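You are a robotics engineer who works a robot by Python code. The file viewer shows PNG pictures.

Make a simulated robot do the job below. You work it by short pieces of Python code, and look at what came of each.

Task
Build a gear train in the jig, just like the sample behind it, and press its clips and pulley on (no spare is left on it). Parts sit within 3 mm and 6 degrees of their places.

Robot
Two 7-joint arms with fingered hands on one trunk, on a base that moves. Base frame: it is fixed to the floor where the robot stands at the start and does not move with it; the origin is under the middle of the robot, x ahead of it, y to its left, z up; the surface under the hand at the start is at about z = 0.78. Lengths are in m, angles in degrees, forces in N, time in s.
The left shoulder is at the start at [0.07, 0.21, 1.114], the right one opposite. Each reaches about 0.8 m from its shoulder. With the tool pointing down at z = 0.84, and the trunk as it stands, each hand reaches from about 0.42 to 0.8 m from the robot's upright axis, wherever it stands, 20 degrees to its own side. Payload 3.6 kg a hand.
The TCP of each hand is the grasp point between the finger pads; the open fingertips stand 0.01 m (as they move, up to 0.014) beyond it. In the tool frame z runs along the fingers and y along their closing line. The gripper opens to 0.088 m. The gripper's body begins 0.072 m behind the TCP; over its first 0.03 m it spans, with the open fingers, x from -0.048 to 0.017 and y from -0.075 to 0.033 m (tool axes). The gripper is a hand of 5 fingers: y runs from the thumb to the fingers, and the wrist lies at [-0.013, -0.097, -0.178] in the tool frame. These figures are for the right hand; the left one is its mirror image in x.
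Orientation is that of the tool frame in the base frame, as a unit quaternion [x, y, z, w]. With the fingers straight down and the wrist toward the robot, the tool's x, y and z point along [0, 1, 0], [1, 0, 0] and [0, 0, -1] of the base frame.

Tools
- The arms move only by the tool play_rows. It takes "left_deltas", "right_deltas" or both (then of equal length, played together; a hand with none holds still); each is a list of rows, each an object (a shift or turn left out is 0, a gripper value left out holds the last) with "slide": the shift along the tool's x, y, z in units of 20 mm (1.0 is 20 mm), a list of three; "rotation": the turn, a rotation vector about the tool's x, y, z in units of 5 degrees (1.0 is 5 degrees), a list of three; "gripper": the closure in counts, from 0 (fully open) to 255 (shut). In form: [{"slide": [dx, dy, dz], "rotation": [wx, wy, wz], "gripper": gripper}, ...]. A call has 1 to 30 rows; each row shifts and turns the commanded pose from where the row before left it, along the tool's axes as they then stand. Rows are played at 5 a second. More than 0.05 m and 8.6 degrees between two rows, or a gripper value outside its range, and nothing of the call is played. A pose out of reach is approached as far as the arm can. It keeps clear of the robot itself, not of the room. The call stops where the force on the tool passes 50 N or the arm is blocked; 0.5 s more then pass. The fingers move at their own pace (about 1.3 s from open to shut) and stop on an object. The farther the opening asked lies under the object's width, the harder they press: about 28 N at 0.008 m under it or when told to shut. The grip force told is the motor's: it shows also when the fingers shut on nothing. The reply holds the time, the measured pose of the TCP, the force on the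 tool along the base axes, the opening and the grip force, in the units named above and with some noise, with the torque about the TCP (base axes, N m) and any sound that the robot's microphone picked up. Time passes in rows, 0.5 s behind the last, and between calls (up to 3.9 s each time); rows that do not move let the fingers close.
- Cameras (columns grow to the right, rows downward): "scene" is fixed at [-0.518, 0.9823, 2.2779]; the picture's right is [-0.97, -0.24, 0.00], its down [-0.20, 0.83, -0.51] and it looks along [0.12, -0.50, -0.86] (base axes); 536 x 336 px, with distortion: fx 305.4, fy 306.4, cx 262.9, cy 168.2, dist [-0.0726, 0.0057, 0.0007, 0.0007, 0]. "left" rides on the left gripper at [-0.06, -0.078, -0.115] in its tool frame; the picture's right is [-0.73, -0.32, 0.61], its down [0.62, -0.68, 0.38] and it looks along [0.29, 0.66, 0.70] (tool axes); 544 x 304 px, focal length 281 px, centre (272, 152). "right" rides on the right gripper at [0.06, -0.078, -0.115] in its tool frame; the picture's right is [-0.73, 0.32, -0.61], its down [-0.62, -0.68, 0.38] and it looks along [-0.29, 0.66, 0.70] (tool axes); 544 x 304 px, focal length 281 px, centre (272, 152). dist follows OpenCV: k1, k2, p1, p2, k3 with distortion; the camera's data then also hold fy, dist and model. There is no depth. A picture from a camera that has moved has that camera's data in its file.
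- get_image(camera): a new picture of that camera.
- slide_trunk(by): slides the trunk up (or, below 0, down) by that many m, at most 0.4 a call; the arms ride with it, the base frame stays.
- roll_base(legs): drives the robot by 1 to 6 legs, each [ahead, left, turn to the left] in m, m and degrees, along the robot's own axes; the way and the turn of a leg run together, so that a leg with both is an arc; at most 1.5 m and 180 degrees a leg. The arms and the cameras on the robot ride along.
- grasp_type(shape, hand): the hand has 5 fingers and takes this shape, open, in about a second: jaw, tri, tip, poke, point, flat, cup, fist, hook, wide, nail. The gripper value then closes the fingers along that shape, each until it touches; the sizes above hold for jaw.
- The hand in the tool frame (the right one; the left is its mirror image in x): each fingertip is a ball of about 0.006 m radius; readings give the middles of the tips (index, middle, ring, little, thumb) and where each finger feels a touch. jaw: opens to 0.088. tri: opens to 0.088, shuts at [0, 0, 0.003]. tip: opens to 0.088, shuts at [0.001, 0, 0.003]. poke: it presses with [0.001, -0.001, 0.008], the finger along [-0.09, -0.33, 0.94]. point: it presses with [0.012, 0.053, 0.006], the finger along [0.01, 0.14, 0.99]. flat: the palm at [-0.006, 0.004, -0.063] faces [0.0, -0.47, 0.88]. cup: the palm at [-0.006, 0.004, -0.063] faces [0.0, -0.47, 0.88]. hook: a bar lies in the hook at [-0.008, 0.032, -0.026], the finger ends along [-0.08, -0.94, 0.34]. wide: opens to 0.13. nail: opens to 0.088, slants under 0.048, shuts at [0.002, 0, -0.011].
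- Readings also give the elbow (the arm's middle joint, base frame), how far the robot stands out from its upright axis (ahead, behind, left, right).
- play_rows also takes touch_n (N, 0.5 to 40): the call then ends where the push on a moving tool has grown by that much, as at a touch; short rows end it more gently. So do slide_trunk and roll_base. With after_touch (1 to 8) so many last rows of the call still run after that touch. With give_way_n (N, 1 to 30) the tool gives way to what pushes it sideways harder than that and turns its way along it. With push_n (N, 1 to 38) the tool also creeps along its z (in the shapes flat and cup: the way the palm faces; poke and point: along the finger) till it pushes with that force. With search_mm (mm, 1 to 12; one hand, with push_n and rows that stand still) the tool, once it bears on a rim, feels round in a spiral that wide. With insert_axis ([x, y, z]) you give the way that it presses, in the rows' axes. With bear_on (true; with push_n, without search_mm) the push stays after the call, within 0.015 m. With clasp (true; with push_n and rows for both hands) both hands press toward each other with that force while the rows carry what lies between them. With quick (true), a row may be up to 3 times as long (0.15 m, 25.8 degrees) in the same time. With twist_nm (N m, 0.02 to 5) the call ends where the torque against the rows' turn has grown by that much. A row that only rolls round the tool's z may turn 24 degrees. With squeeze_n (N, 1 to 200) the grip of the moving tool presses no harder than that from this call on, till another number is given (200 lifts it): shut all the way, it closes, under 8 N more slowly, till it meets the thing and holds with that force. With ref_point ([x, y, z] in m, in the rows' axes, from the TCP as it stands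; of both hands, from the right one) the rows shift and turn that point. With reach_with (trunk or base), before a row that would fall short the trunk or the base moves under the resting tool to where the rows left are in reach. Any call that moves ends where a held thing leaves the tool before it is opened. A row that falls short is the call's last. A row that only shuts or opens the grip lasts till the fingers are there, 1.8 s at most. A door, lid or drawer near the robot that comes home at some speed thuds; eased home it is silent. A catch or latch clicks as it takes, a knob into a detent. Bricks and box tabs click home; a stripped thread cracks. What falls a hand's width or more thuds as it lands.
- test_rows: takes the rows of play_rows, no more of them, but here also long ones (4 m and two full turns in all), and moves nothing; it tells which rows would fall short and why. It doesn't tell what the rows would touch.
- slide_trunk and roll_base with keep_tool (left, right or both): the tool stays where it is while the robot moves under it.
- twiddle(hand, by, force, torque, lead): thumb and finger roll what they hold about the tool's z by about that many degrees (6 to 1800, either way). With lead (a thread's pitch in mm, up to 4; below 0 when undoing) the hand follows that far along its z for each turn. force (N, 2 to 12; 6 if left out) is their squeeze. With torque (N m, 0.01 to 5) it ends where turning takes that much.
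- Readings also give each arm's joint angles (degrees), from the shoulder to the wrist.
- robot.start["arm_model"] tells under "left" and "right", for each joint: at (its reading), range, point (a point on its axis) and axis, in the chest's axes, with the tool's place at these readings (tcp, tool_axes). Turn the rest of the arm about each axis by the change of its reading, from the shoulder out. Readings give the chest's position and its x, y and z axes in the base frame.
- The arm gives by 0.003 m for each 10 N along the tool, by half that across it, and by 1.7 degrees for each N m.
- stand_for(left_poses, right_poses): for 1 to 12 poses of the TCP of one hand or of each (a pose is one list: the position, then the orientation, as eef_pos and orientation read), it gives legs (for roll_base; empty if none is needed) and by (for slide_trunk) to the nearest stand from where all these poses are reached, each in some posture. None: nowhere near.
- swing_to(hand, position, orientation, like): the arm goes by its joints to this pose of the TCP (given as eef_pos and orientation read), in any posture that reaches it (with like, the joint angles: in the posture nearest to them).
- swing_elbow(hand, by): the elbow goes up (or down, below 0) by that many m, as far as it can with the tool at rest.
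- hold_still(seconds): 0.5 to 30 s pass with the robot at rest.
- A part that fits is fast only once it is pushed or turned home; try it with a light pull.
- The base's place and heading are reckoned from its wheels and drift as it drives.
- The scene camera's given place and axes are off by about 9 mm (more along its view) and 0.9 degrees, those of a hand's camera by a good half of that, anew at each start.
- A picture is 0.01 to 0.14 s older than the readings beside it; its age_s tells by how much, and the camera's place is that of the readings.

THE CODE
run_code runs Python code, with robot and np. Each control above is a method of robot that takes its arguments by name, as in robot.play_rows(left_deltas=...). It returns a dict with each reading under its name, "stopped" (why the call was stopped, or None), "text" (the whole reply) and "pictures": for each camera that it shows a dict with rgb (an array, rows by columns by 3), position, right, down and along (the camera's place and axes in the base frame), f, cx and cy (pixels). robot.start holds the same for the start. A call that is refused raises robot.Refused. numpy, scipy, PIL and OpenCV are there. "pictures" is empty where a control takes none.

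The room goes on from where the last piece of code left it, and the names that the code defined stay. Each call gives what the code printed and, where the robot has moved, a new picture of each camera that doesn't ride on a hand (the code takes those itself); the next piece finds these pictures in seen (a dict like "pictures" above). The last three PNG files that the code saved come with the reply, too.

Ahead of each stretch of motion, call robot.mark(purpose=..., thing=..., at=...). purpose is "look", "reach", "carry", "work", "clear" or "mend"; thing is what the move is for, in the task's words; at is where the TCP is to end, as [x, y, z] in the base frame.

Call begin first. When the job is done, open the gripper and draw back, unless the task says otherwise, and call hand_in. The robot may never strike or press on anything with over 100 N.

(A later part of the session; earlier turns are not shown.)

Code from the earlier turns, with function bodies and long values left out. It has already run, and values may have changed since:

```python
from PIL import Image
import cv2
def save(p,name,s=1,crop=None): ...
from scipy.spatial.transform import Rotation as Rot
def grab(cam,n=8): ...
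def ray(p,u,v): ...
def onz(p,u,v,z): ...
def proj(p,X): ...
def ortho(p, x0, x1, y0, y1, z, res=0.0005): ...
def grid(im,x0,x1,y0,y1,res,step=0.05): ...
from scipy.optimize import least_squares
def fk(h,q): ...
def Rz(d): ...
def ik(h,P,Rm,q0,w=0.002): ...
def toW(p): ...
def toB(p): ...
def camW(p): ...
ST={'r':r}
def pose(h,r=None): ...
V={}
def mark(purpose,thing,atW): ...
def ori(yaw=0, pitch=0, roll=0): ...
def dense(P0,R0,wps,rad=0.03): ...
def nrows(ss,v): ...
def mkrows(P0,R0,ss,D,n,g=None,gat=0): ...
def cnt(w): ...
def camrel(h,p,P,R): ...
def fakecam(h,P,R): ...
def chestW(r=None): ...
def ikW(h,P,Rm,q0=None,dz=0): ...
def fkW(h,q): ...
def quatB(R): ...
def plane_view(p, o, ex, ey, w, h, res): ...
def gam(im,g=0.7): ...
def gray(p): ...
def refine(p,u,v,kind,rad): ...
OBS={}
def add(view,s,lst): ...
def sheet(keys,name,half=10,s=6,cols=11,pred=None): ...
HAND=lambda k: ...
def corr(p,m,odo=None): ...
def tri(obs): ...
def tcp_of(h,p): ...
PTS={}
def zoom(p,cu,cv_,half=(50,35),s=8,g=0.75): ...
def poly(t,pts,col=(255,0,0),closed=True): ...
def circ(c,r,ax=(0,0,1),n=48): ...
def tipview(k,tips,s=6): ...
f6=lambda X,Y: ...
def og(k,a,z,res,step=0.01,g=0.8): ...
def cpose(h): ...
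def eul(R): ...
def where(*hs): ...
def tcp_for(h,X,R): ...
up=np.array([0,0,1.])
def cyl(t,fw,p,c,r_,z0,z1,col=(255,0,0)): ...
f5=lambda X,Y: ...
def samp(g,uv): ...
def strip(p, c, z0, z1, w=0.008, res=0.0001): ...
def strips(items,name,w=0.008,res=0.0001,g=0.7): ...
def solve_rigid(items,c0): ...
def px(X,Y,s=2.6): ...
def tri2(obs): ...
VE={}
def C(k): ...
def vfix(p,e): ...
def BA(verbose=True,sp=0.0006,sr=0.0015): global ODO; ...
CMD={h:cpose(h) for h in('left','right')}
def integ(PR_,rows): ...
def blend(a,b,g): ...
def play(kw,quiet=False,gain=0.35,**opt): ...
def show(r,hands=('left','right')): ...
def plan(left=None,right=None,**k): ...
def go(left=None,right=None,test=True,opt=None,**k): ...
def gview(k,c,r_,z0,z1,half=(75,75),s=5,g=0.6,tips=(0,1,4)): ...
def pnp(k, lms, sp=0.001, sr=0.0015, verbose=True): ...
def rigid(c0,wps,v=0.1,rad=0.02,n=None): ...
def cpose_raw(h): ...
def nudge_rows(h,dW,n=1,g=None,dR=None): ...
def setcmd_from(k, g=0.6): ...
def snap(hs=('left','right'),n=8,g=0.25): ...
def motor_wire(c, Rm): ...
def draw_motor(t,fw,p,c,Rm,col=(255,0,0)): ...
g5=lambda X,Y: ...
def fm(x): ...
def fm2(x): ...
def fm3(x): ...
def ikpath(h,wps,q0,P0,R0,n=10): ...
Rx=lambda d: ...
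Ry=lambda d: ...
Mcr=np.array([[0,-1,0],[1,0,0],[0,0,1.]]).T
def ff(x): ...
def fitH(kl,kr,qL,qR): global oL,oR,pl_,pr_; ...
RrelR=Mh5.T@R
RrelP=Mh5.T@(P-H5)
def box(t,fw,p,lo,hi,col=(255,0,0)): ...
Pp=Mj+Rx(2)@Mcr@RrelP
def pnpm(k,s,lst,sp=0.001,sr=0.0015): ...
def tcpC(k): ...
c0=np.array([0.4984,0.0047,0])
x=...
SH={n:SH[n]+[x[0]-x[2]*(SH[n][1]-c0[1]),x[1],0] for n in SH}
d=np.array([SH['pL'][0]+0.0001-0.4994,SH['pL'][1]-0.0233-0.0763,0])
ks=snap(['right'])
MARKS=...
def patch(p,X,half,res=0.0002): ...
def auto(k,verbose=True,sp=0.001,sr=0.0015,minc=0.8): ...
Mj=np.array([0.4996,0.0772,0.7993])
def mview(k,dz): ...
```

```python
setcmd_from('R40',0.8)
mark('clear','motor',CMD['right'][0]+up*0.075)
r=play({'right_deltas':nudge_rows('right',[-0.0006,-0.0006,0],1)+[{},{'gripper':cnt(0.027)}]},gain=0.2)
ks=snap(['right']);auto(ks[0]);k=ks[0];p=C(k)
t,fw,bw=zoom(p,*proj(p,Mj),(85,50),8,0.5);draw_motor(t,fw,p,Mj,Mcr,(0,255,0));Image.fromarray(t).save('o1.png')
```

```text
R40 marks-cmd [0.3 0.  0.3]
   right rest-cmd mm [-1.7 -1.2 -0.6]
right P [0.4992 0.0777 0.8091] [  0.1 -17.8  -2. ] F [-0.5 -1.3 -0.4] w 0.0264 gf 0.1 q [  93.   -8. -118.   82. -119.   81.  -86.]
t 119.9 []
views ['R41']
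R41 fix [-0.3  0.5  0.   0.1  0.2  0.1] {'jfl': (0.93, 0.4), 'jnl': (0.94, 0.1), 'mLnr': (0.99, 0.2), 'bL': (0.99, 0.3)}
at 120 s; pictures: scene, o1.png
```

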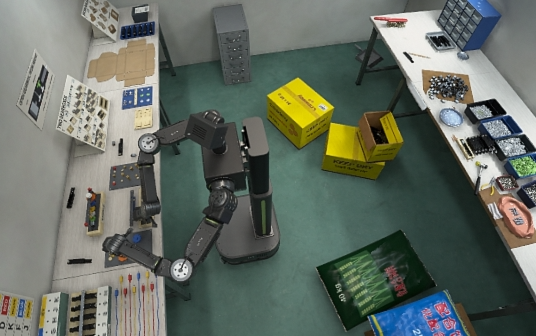

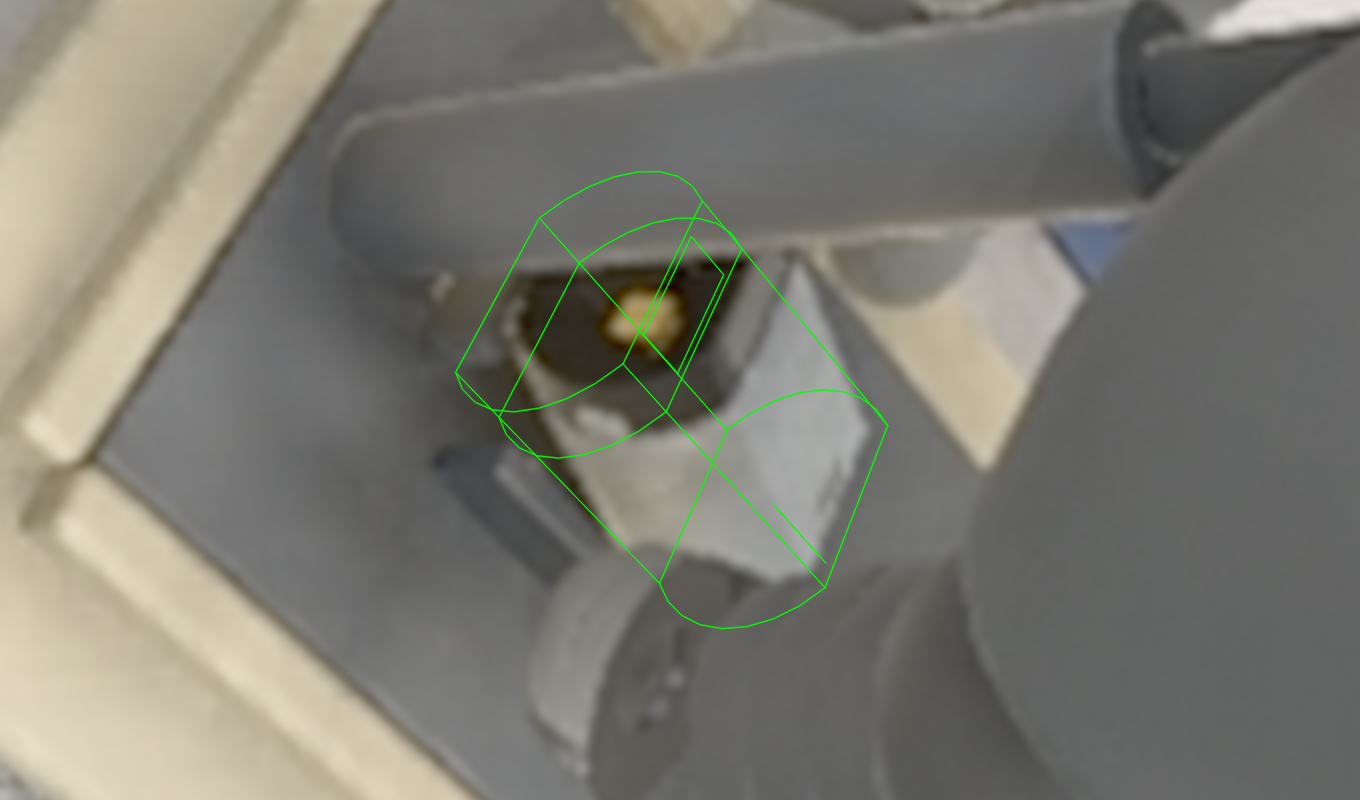

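```python
uv=np.array([bw(q) for q in[(757,310),(643,320),(832,488),(868,428),(815,570),(798,255),(738,385)]])
mm=np.array([[-0.0095,0,0.0074],[-0.0135,-0.0047,0.004],[0.0101,0,0.0074],[0.0122,0.0061,0.0074],[0.0122,-0.0061,0.0074],[-0.007,0.0061,0.0074],[-0.007,-0.0061,0.0074]])
def f4(x):
    Rm=Mcr@Rot.from_rotvec(x[3:]).as_matrix();return np.r_[(proj(p,mm@Rm.T+x[:3])-uv).ravel(),(x[0]-0.4996)/0.0005,x[3]/0.05,x[5]/0.03]
s=least_squares(f4,np.r_[Mj,0,0,0],x_scale=[.001]*3+[.02]*3);print(s.x[:3],np.degrees(s.x[3:]),np.round(s.fun,1))
t,fw,bw=zoom(p,*proj(p,Mj),(85,50),8,0.5);draw_motor(t,fw,p,s.x[:3],Mcr@Rot.from_rotvec(s.x[3:]).as_matrix(),(0,255,0));Image.fromarray(t).save('o1.png')
# the rear wall of the cradle, from earlier views
ims=[gam(plane_view(C(k),[0.4996,0.108,0.812],[0,-1,0],[0,0,-1],0.05,0.03,0.00007),0.45) for k in('L16','L25')]+[gam(plane_view(C(k),[0.757,0.1073,0.8437],[0,-1,0],[0,0,-1],0.05,0.03,0.00007),0.45) for k in('L4','L3')]
Image.fromarray(np.vstack([np.hstack(ims[:2]),np.hstack(ims[2:])])).save('o2.png')
```

```text
[0.4996 0.0792 0.8022] [-1.0295 14.9918 -1.1117] [-0.7 -1.   1.7 -0.6  0.4 -0.9  0.4 -0.2 -0.2  0.5 -0.4 -0.2 -1.2  2.3  0.1 -0.4 -0.6]
at 120 s; pictures: o1.png, o2.png
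```

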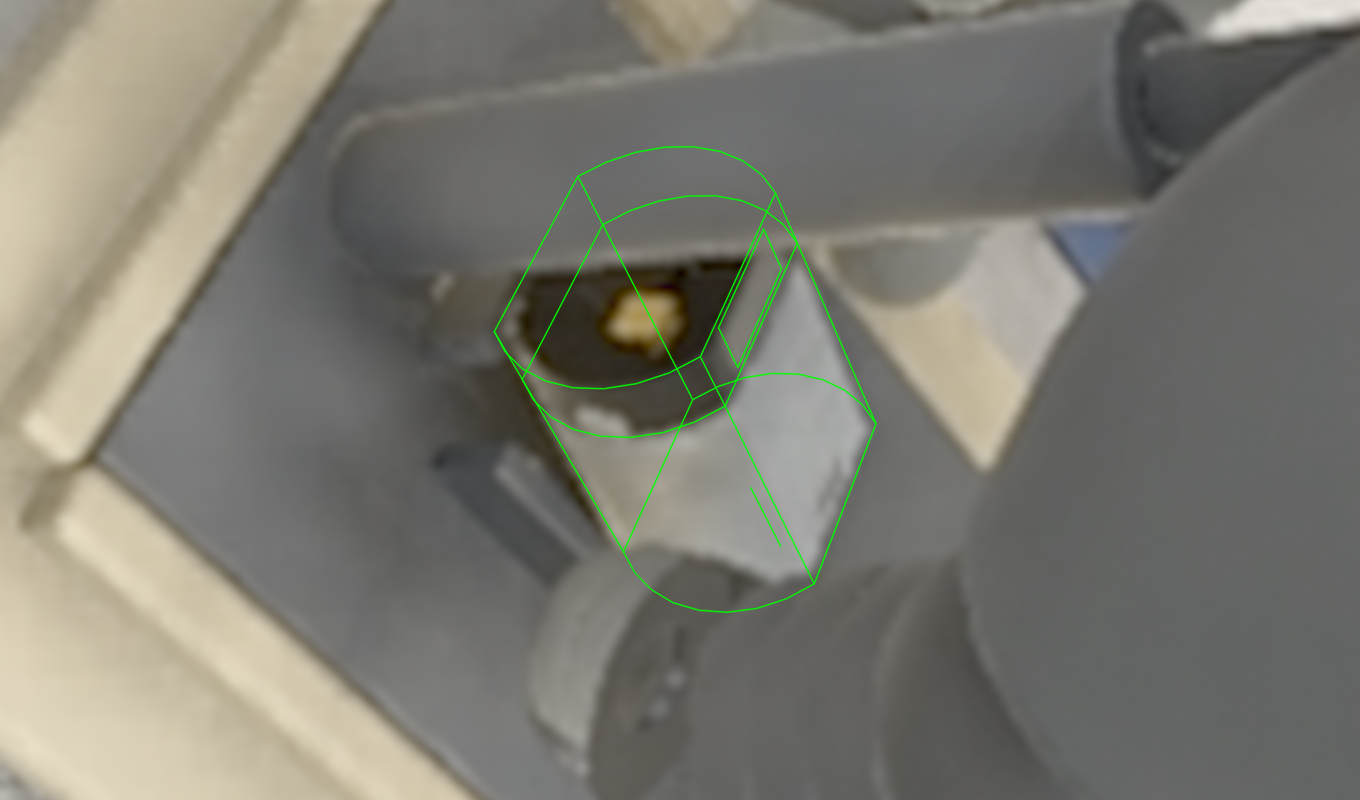

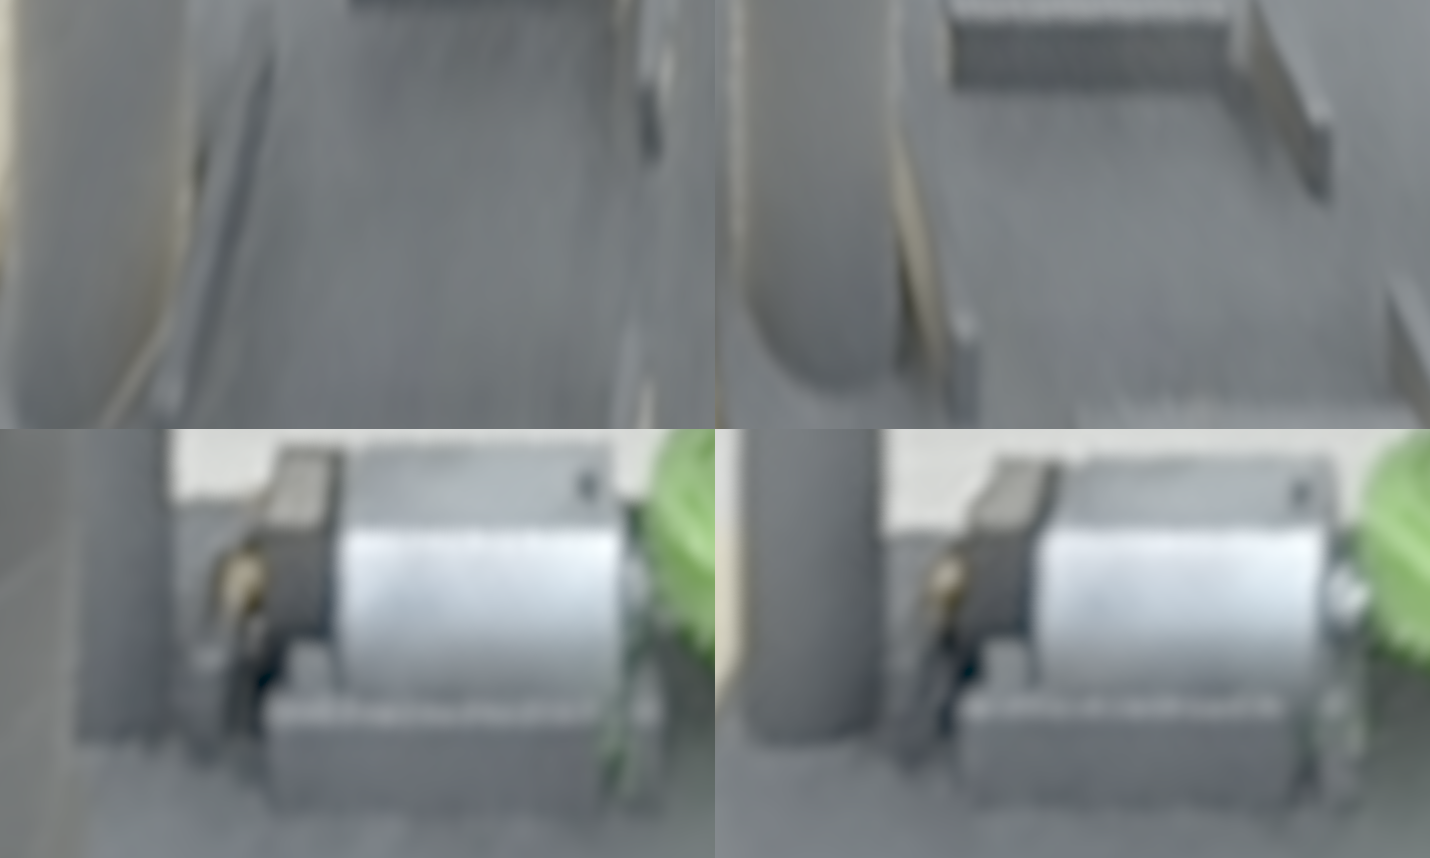

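```python
import inspect
ks=snap()
for k in ks: auto(k)
k=ks[1];p=C(k)
t,fw,bw=zoom(p,272,200,(110,90),4,0.6)
t2=t.copy();draw_motor(t2,fw,p,Mj,Mcr)
Image.fromarray(np.hstack([t,t2])).save('a.png')
save(V[ks[0]],'b.png',2)
show(ST['r'])
print(Mcr)
```

```text
views ['L42', 'R42']
L42 fix [-0.7 -0.6 -0.5 -0.4  0.9  0.1] {'mLfr': (0.97, 0.2), 'b1': (0.99, 0.2), 'bL': (0.98, 0.1)}
R42 fix [-0.3  0.5  0.   0.1  0.2  0.1] {'jfl': (1.0, 0.4), 'jnl': (0.99, 0.1), 'mLnr': (1.0, 0.2), 'bL': (1.0, 0.3)}
left P [0.5979 0.2408 0.8903] [-30.2  -0.   -0.1] F [ 1.1 -0.4 -0.4] w 0.0464 gf 0.0 q [ 66.  52. -64.  91.  72. -60.   5.]
right P [0.4992 0.0777 0.8091] [  0.1 -17.8  -2. ] F [-0.5 -1.3 -0.4] w 0.0264 gf 0.1 q [  93.   -8. -118.   82. -119.   81.  -86.]
t 119.9 []
[[ 0.  1.  0.]
 [-1.  0.  0.]
 [ 0.  0.  1.]]
at 120 s; pictures: a.png, b.png
```

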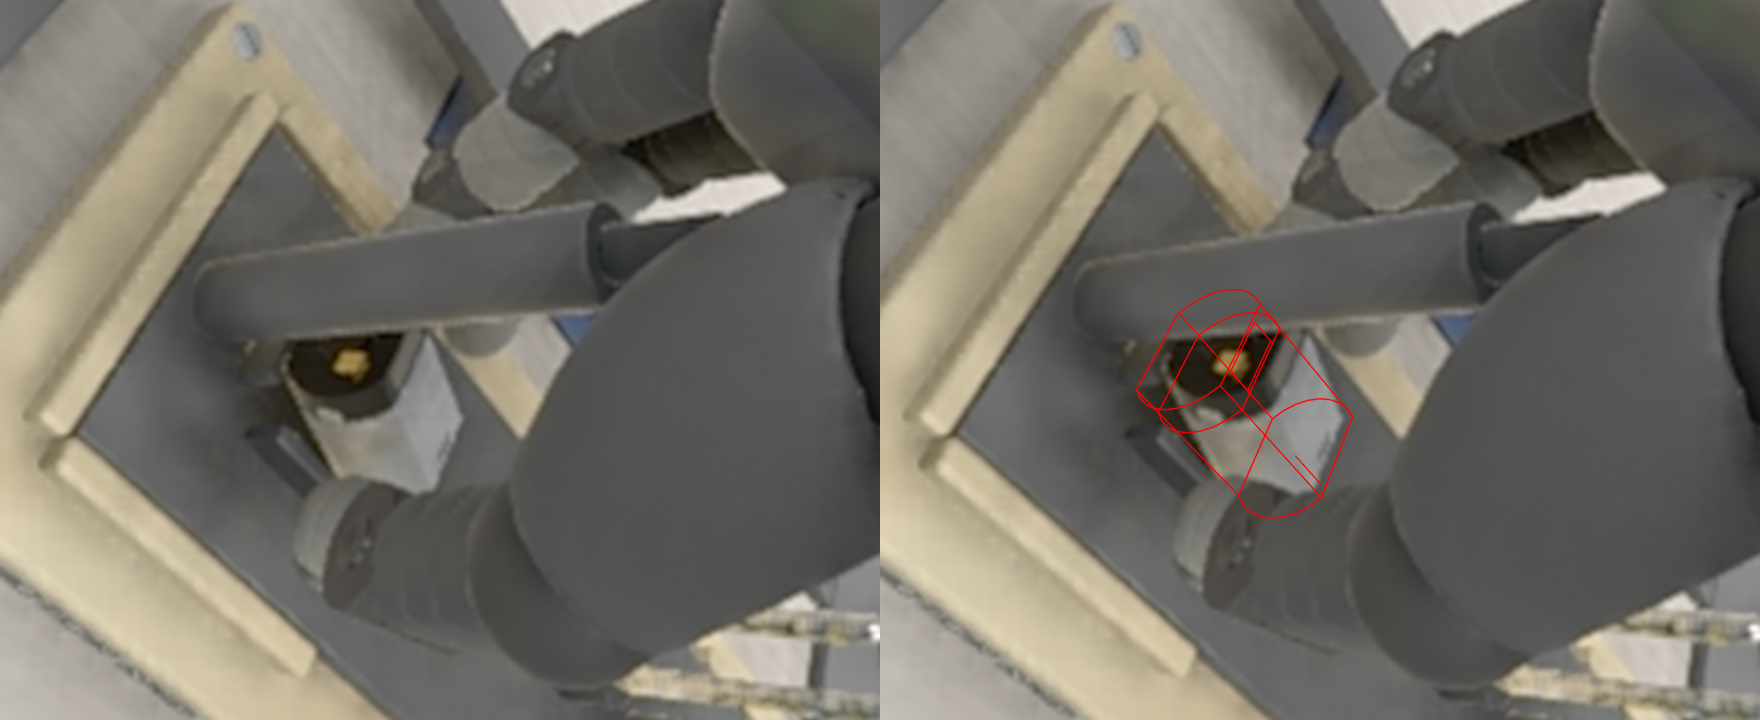

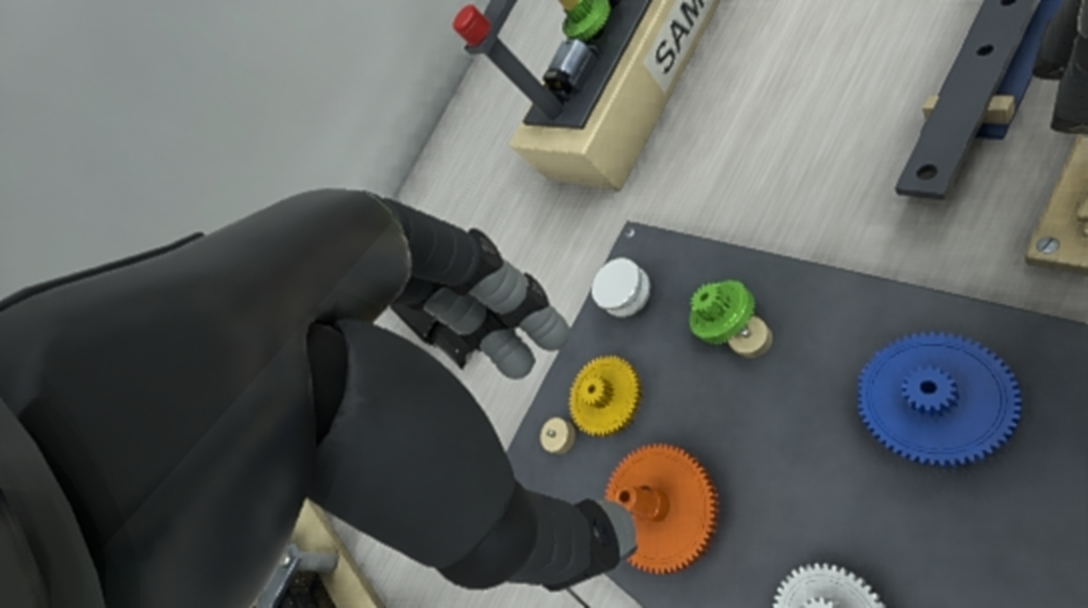

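```python
mark('work','motor',[0.4995,0.0755,0.8085])
r=play({'right_deltas':[{'gripper':cnt(0.012)}]},squeeze_n=3)
r=play({'right_deltas':nudge_rows('right',[0,-0.0028,-0.0005],3)},squeeze_n=3,touch_n=4)
k=snap(('right',))[0];auto(k);p=C(k)
t,fw,bw=zoom(p,272,200,(110,90),4,0.6)
t2=t.copy();draw_motor(t2,fw,p,Mj,Mcr)
Image.fromarray(np.hstack([t,t2])).save('a.png')
```

```text
right rest-cmd mm [-1.2 -0.9 -0.2]
right P [0.4994 0.0777 0.8094] [  0.1 -17.8  -2. ] F [ 0.7 -0.6  0.4] w 0.0149 gf 2.9 q [  93.   -8. -118.   82. -119.   81.  -86.]
   tips [[0.0075, 0.0149, 0.003], [-0.0072, 0.0122, 0.0025], [0.0003, -0.0132, 0.0014]] touch [[0.0081, 0.0095, 0.0041], [-0.004, 0.0087, 0.0071], None, None, [0.0017, -0.0088, 0.0046]]
t 121.2 []
   right rest-cmd mm [-1.   1.2  1.9]
right P [0.4991 0.0767 0.8109] [  0.  -17.9  -2. ] F [-0.1 -0.7  0.3] w 0.015 gf 3.3 q [  93.   -8. -118.   82. -119.   81.  -86.]
   tips [[0.0063, 0.014, 0.003], [-0.0072, 0.0122, 0.0025], [0.0003, -0.0132, 0.0014]] touch [[0.0064, 0.0108, 0.004], [-0.0046, 0.0082, 0.0085], None, None, [0.001, -0.0092, 0.0049]]
t 122.2 []
views ['R43']
R43 fix [-0.   0.9  0.2  0.1  0.1  0.6] {'jfl': (0.92, 0.5), 'jnl': (0.98, 0.2), 'mLnr': (0.99, 0.3), 'bL': (1.0, 0.3)}
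at 122 s; pictures: scene, a.png
```

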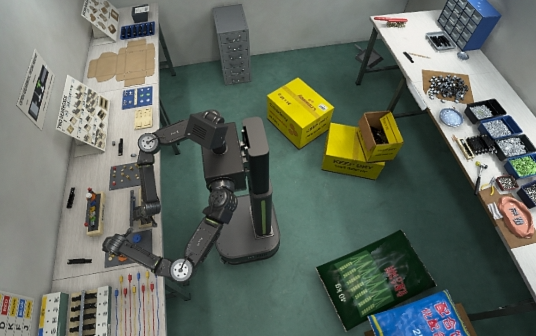

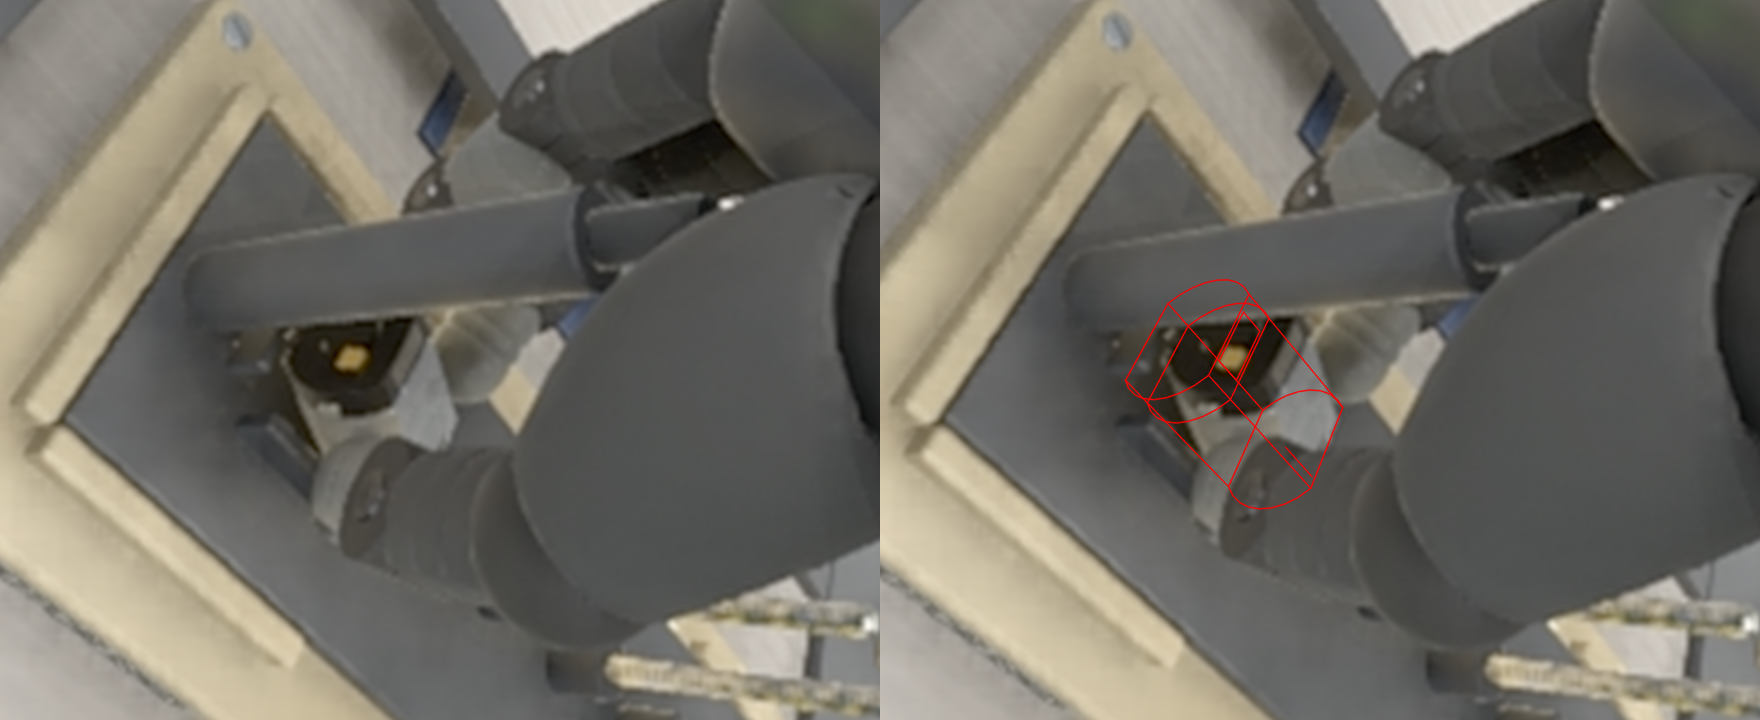

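```python
ims=[]
for k in ['R42','R43']:
    p=C(k);u=proj(p,np.array([0.4996,0.086,0.800]))
    t,fw,bw=zoom(p,u[0],u[1],(42,40),10,0.45)
    draw_motor(t2:=t.copy(),fw,p,np.array([0.4996,0.0792,0.8022]),Rx(15)@Mcr)
    ims.append(np.vstack([t,t2]))
    print(k,tcpC(k)[0])
Image.fromarray(np.hstack(ims)).resize((1260,1200)).save('a.png')
```

```text
R42 [0.4999 0.0789 0.8095]
R43 [0.4997 0.0771 0.8102]
at 122 s; pictures: a.png
```

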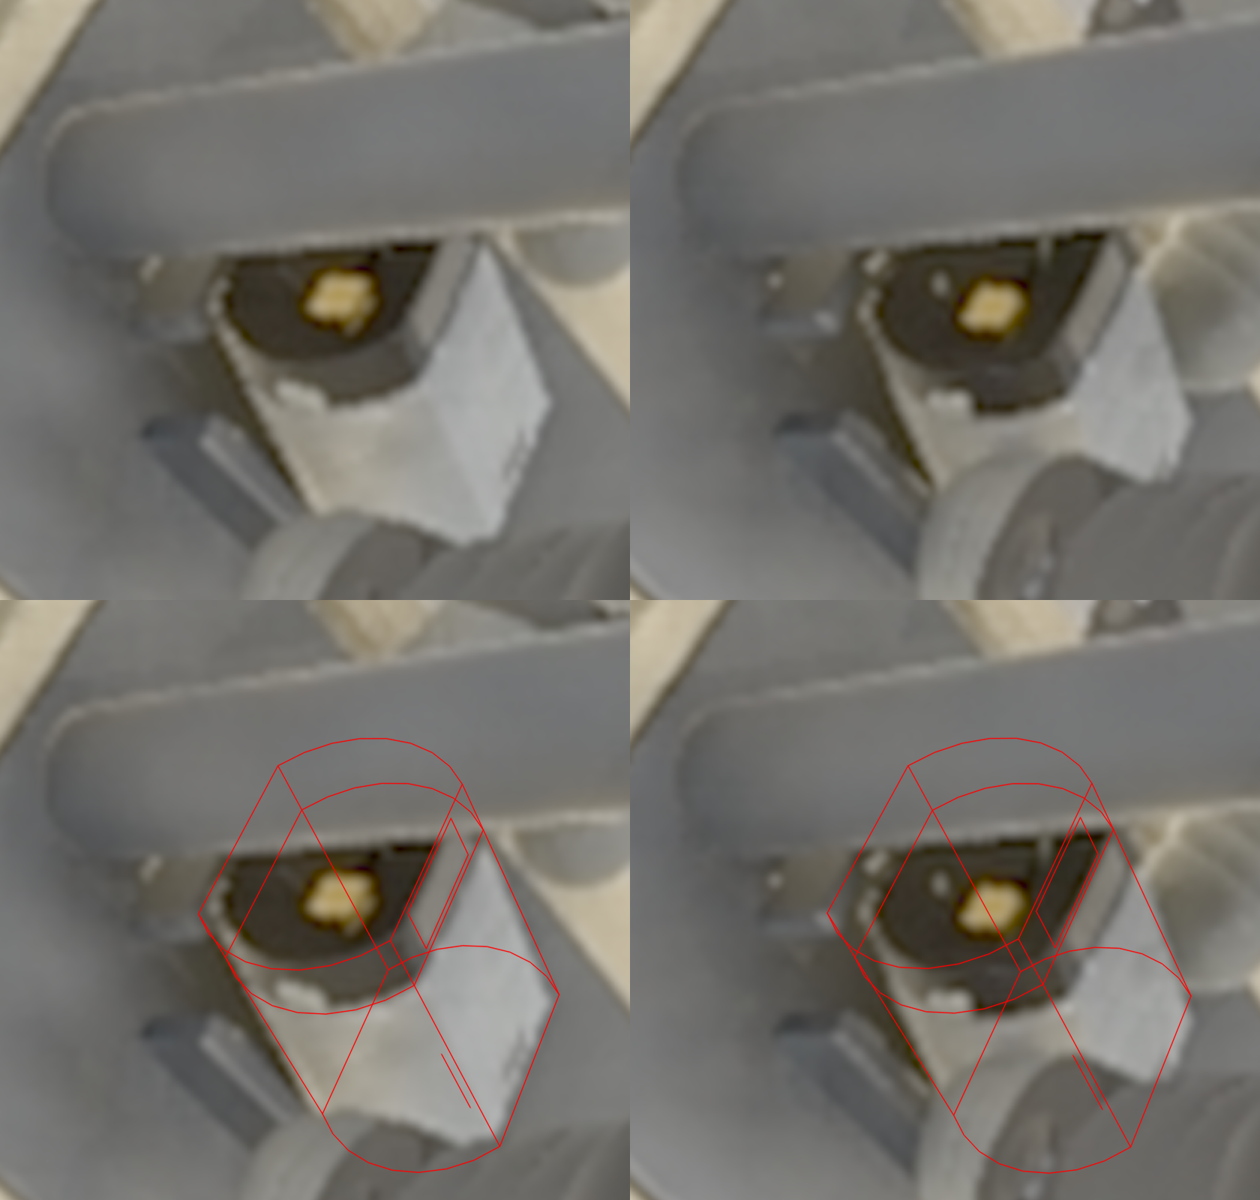

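```python
mark('clear','motor',CMD['right'][0])
r=play({'right_deltas':[{'gripper':cnt(0.027)}]},squeeze_n=3)
k=snap(('right',))[0];auto(k);p=C(k)
u=proj(p,np.array([0.4996,0.086,0.800]))
t,fw,bw=zoom(p,u[0],u[1],(42,40),10,0.45)
draw_motor(t2:=t.copy(),fw,p,Mj,Mcr)
Image.fromarray(np.hstack([t,t2])).save('a.png')
```

```text
right rest-cmd mm [-0.7  0.6  1.3]
right P [0.4991 0.0766 0.8109] [  0.  -17.9  -2. ] F [ 0.5 -1.1  0.4] w 0.0252 gf 0.0 q [  93.   -8. -118.   82. -119.   81.  -86.]
t 123.5 []
views ['R44']
R44 fix [ 0.   0.4 -0.   0.1  0.3  0.7] {'jfl': (0.96, 0.4), 'jnl': (0.98, 0.1), 'mLnr': (0.99, 0.2), 'bL': (1.0, 0.4)}
at 124 s; pictures: scene, a.png
```

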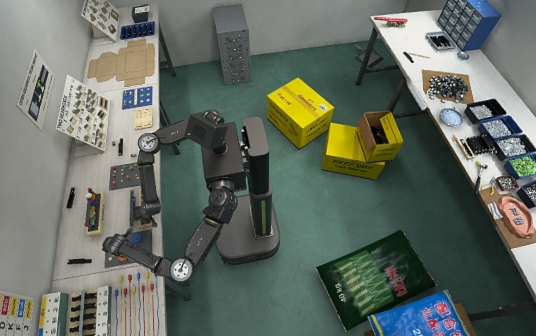

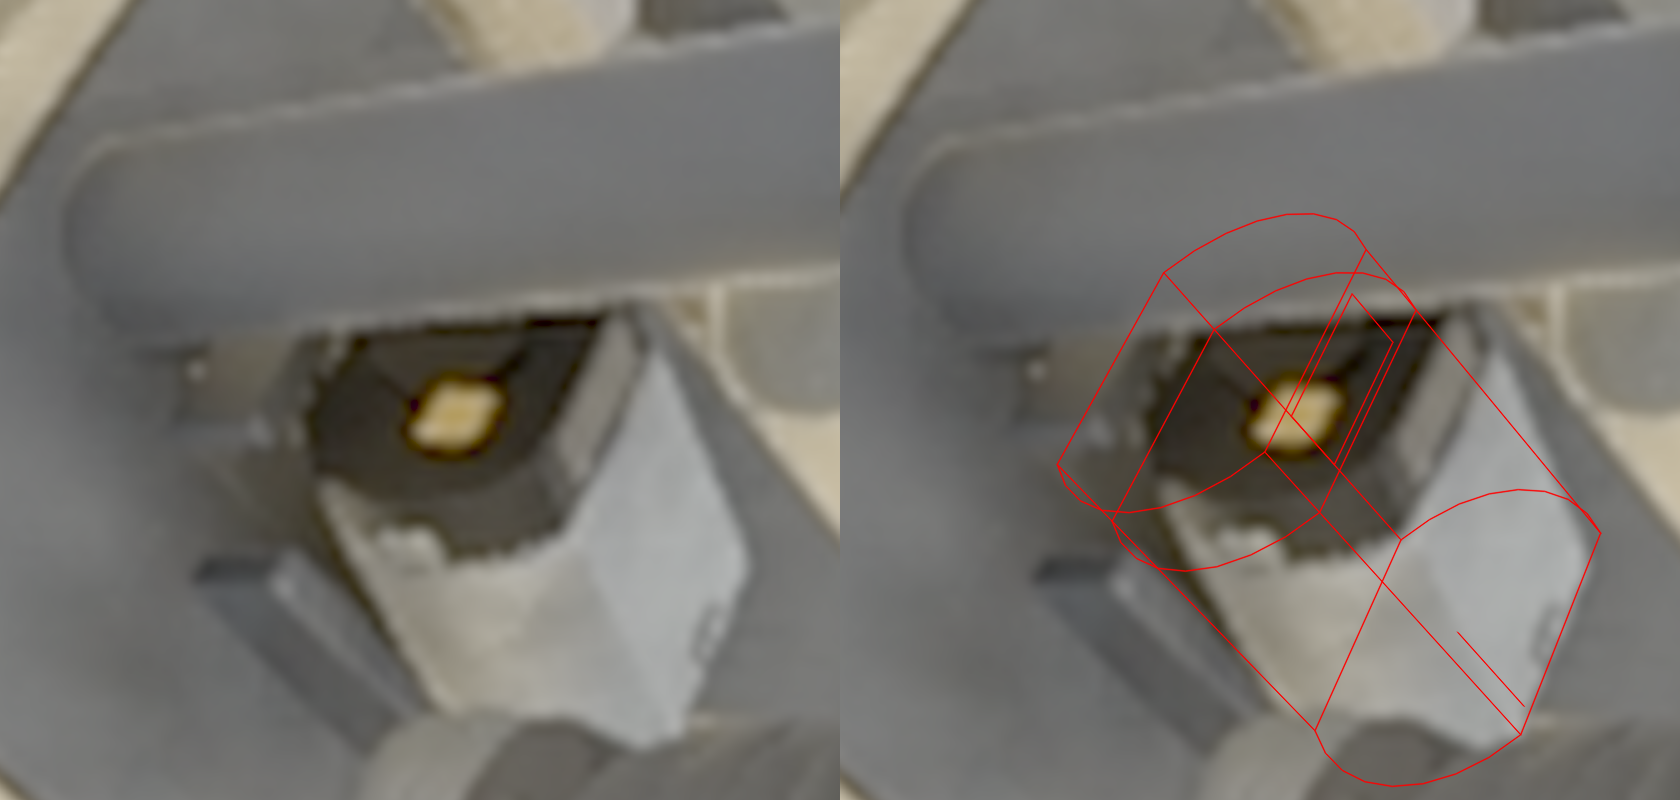

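```python
mark('work','motor',[0.4996,0.077,0.819])
rows=nudge_rows('right',[0,0.001,0.016],3)
rows[1]['gripper']=cnt(0.02);rows[2]['gripper']=cnt(0.006);rows.append({})
r=play({'right_deltas':rows},squeeze_n=6)
r=play({'right_deltas':nudge_rows('right',[0,-0.0015,-0.011],8)},touch_n=3.5)
k=snap(('right',))[0];auto(k);p=C(k)
u=proj(p,np.array([0.4996,0.086,0.800]))
t,fw,bw=zoom(p,u[0],u[1],(52,50),8,0.45)
draw_motor(t2:=t.copy(),fw,p,Mj,Mcr)
Image.fromarray(np.hstack([t,t2])).save('a.png');print(tcpC(k)[0])
```

```text
right rest-cmd mm [ 0.2  1.5 -0. ]
right P [0.4997 0.0787 0.8261] [  0.2 -17.9  -2.1] F [-0.4  1.2  0.3] w 0.0077 gf 0.0 q [  96.   -8. -118.   84. -117.   81.  -86.]
t 125.0 []
   right rest-cmd mm [ 0.4 -1.3  1.2]
right P [0.5001 0.0749 0.8163] [  0.2 -17.8  -2. ] F [ 0.8 -1.   1.4] w 0.005 gf 0.1 q [  94.   -8. -117.   83. -119.   81.  -87.]
   tips [[0.0069, 0.009, 0.0035], [-0.0074, 0.0091, 0.0034], [0.0004, -0.0091, 0.0036]] touch [[0.0083, 0.0049, 0.0058], None, None, None, [0.0022, -0.0077, 0.0078]]
t 127.3 []
views ['R45']
R45 fix [ 0.5 -0.4 -0.1 -0.   0.2 -0.1] {'jfl': (0.94, 0.4), 'jnl': (0.97, 0.1), 'mLnr': (0.98, 0.2), 'bL': (0.99, 0.4)}
[0.5003 0.0752 0.8156]
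at 127 s; pictures: scene, a.png
```

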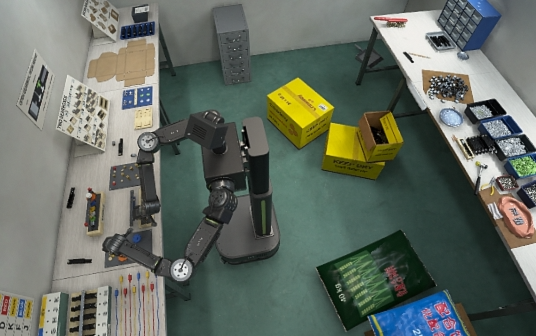

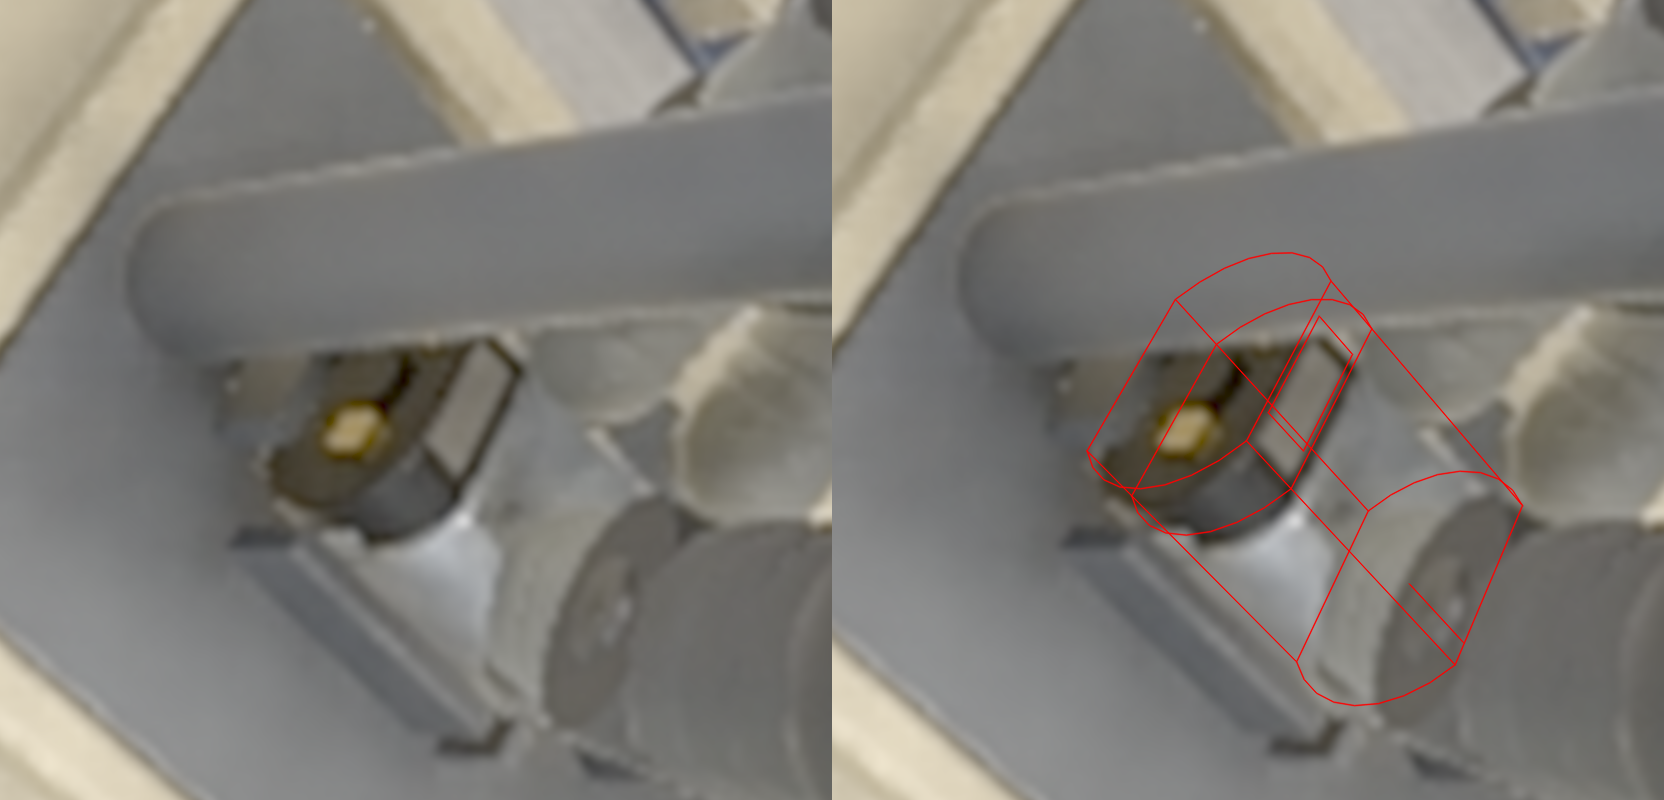

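```python
print(np.round(ST['r']['right_fingertips'],4));print(np.round(ST['r']['left_fingertips'],4))
print(list(PTS.keys()));print(MARKS)
G0=np.array([0.6294,0.1733,0.8046])
ims=[]
for k in V:
    if k[0]=='S':continue
    p=C(k);d=G0-p['position']
    if d@p['along']<0.05: continue
    u=proj(p,G0)
    if 20<u[0]<524 and 20<u[1]<284: print(k,np.round(u),np.round(np.linalg.norm(d),3),np.round(p['position'],3),k in VE)
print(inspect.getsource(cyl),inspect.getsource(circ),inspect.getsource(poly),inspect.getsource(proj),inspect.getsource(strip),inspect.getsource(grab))
```

```text
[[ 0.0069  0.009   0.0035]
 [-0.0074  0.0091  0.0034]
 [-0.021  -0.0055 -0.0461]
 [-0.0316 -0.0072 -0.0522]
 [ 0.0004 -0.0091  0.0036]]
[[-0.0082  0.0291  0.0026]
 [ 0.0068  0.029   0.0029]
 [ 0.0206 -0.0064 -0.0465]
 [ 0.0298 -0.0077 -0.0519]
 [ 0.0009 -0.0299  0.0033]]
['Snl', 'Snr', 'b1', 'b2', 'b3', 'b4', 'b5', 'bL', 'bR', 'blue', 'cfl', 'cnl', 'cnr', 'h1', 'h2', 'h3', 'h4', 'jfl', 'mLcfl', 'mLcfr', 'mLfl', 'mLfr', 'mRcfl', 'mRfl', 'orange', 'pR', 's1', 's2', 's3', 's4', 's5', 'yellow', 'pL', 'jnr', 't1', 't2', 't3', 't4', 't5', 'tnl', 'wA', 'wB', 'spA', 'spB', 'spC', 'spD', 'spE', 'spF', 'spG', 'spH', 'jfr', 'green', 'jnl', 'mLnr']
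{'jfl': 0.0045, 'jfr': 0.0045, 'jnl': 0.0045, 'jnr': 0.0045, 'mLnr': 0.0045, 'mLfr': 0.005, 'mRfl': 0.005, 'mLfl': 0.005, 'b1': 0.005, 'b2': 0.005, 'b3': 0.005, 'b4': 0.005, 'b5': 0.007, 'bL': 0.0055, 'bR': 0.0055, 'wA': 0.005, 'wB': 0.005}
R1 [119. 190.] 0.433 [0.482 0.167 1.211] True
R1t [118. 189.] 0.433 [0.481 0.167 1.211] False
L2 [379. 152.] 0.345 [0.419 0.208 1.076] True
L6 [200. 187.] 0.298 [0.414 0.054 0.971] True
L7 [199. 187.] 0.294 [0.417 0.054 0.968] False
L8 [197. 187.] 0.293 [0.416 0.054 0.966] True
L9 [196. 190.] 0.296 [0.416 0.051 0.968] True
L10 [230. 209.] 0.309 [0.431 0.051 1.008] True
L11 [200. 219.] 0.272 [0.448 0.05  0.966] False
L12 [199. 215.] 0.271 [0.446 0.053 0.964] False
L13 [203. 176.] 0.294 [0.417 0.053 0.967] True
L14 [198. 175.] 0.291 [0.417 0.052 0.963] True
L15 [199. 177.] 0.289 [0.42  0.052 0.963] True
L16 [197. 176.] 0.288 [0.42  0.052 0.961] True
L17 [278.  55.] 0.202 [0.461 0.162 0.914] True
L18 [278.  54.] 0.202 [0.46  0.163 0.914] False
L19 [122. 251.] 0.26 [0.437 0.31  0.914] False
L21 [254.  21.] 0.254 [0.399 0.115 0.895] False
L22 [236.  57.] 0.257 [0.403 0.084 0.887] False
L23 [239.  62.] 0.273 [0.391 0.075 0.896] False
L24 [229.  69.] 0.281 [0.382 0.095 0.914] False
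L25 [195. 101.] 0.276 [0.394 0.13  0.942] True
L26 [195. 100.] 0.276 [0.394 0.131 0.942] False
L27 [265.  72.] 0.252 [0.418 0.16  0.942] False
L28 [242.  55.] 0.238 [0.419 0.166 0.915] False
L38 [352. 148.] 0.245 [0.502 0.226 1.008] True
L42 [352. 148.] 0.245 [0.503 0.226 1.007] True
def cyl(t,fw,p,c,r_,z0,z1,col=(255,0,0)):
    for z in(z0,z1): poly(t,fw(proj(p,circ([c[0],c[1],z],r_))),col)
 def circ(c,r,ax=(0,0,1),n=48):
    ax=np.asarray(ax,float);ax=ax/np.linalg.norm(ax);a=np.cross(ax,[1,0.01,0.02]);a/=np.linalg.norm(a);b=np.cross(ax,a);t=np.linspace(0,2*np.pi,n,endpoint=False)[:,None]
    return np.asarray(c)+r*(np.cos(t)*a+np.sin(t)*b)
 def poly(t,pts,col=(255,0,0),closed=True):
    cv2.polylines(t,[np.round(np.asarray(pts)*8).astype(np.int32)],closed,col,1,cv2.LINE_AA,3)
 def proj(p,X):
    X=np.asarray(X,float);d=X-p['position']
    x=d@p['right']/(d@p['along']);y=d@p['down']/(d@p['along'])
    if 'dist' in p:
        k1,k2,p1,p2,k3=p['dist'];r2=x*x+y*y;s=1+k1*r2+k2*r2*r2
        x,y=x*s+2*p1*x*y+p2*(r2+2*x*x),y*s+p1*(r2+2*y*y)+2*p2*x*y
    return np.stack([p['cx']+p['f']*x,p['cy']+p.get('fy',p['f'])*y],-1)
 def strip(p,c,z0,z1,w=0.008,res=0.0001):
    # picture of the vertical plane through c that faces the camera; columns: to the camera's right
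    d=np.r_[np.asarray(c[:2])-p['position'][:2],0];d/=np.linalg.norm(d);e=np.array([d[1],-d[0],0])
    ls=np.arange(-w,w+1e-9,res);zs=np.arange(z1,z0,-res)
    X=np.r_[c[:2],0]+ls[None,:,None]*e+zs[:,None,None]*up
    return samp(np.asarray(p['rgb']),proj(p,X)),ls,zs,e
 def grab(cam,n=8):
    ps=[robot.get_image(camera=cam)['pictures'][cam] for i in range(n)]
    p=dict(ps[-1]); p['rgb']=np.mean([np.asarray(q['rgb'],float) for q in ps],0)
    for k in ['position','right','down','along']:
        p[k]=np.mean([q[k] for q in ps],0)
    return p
at 127 s; pictures: none, as the robot has not moved
```

```python
def axv(a,b): # axis from two small angles (deg) toward +x, +y
    v=np.array([np.tan(np.radians(a)),np.tan(np.radians(b)),1.]);return v/np.linalg.norm(v)
def sd_hull(pts,Q):
    h=cv2.convexHull(np.asarray(pts,np.float32),returnPoints=False)[:,0];H=np.asarray(pts)[h];E=np.roll(H,-1,0)-H
    N=np.c_[E[:,1],-E[:,0]];N/=np.linalg.norm(N,axis=1)[:,None]+1e-12
    if ((H.mean(0)-H)*N).sum(1).mean()>0:N=-N
    return (Q@N.T-(H*N).sum(1)).max(1)
def stack_sd(p,top,a,dims,Q):
    return np.min([sd_hull(np.r_[proj(p,circ(top-a*h0,r_,a)),proj(p,circ(top-a*h1,r_,a))],Q) for r_,h0,h1 in dims],0)
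def draw_stack(t,fw,p,top,a,dims,col=(255,0,0),hole=0.0022):
    for r_,h0,h1 in dims:
        for h in(h0,h1): poly(t,fw(proj(p,circ(top-a*h,r_,a))),col)
    if hole: poly(t,fw(proj(p,circ(top,hole,a))),col)
def cmap(im,name):
    im=np.asarray(im,float);R_,G_,B_=im[...,0],im[...,1],im[...,2];s=im.max(-1)+25
    m={'green':(G_-B_)/s/0.45,'blue':(B_-R_)/s/0.42,'yellow':(np.minimum(R_,G_)-B_)/s/0.55,'orange':(R_-B_)/s/0.62,'red':(R_-G_)/s/0.55,'spacer':(R_-B_)/s/0.4,'white':(im.min(-1)-90)/70}[name]
    return np.clip(m,0,1)
def roi(p,top,a,dims,pad=4):
    pts=np.vstack([proj(p,circ(top-a*h,r_,a)) for r_,h0,h1 in dims for h in(h0,h1)])
    u0,v0=np.maximum(np.floor(pts.min(0)-pad),0).astype(int);u1,v1=np.minimum(np.ceil(pts.max(0)+pad),[543,303]).astype(int)
    U,W_=np.meshgrid(np.arange(u0,u1+1),np.arange(v0,v1+1));Q=np.c_[U.ravel(),W_.ravel()].astype(float)
    return Q[np.abs(stack_sd(p,top,a,dims,Q))<pad]
from scipy.special import erf
def soft(sd,s=0.75): return 0.5*(1-erf(sd/s/np.sqrt(2)))
def fit_stack(ks,name,x0,mk,prior=None,pad=3,it=2,mask=None):
    x=np.array(x0,float)
    for _ in range(it):
        D=[]
        for k in ks:
            p=C(k);Q=roi(p,*mk(x),pad)
            if mask is not None: Q=Q[mask(k,Q)]
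            m=cmap(p['rgb'],name)[Q[:,1].astype(int),Q[:,0].astype(int)];D.append((p,Q,m))
        f=lambda x:np.r_[np.concatenate([(soft(stack_sd(p,*mk(x),Q))-m)/0.25 for p,Q,m in D]),prior(x) if prior else []]
        s_=least_squares(f,x,loss='cauchy',diff_step=None,x_scale=1.0);x=s_.x
    return x,s_
ks=['L2','L16','L17','L42','L10']
mk=lambda x:(x[:3]/1000,axv(x[3],x[4]),[(x[5]/1000,0,x[7]/1000),(x[6]/1000,x[7]/1000,x[8]/1000)])
x,s_=fit_stack(ks,'green',[629.4,173.3,804.6,18,-6,5.5,15,9,15],mk,it=3);print(np.round(x,1))
ims=[]
for k in ks:
    p=C(k);u=proj(p,x[:3]/1000-[0,0,0.008]);t,fw,bw=zoom(p,u[0],u[1],(28,28),6,0.7);t2=t.copy();draw_stack(t2,fw,p,*mk(x));ims.append(np.vstack([t,t2]))
Image.fromarray(np.hstack(ims)).save('a.png')
```

```text
[629.8 173.1 803.1  13.7  -4.8   7.2  14.6   9.7  14.6]
at 127 s; pictures: a.png
```

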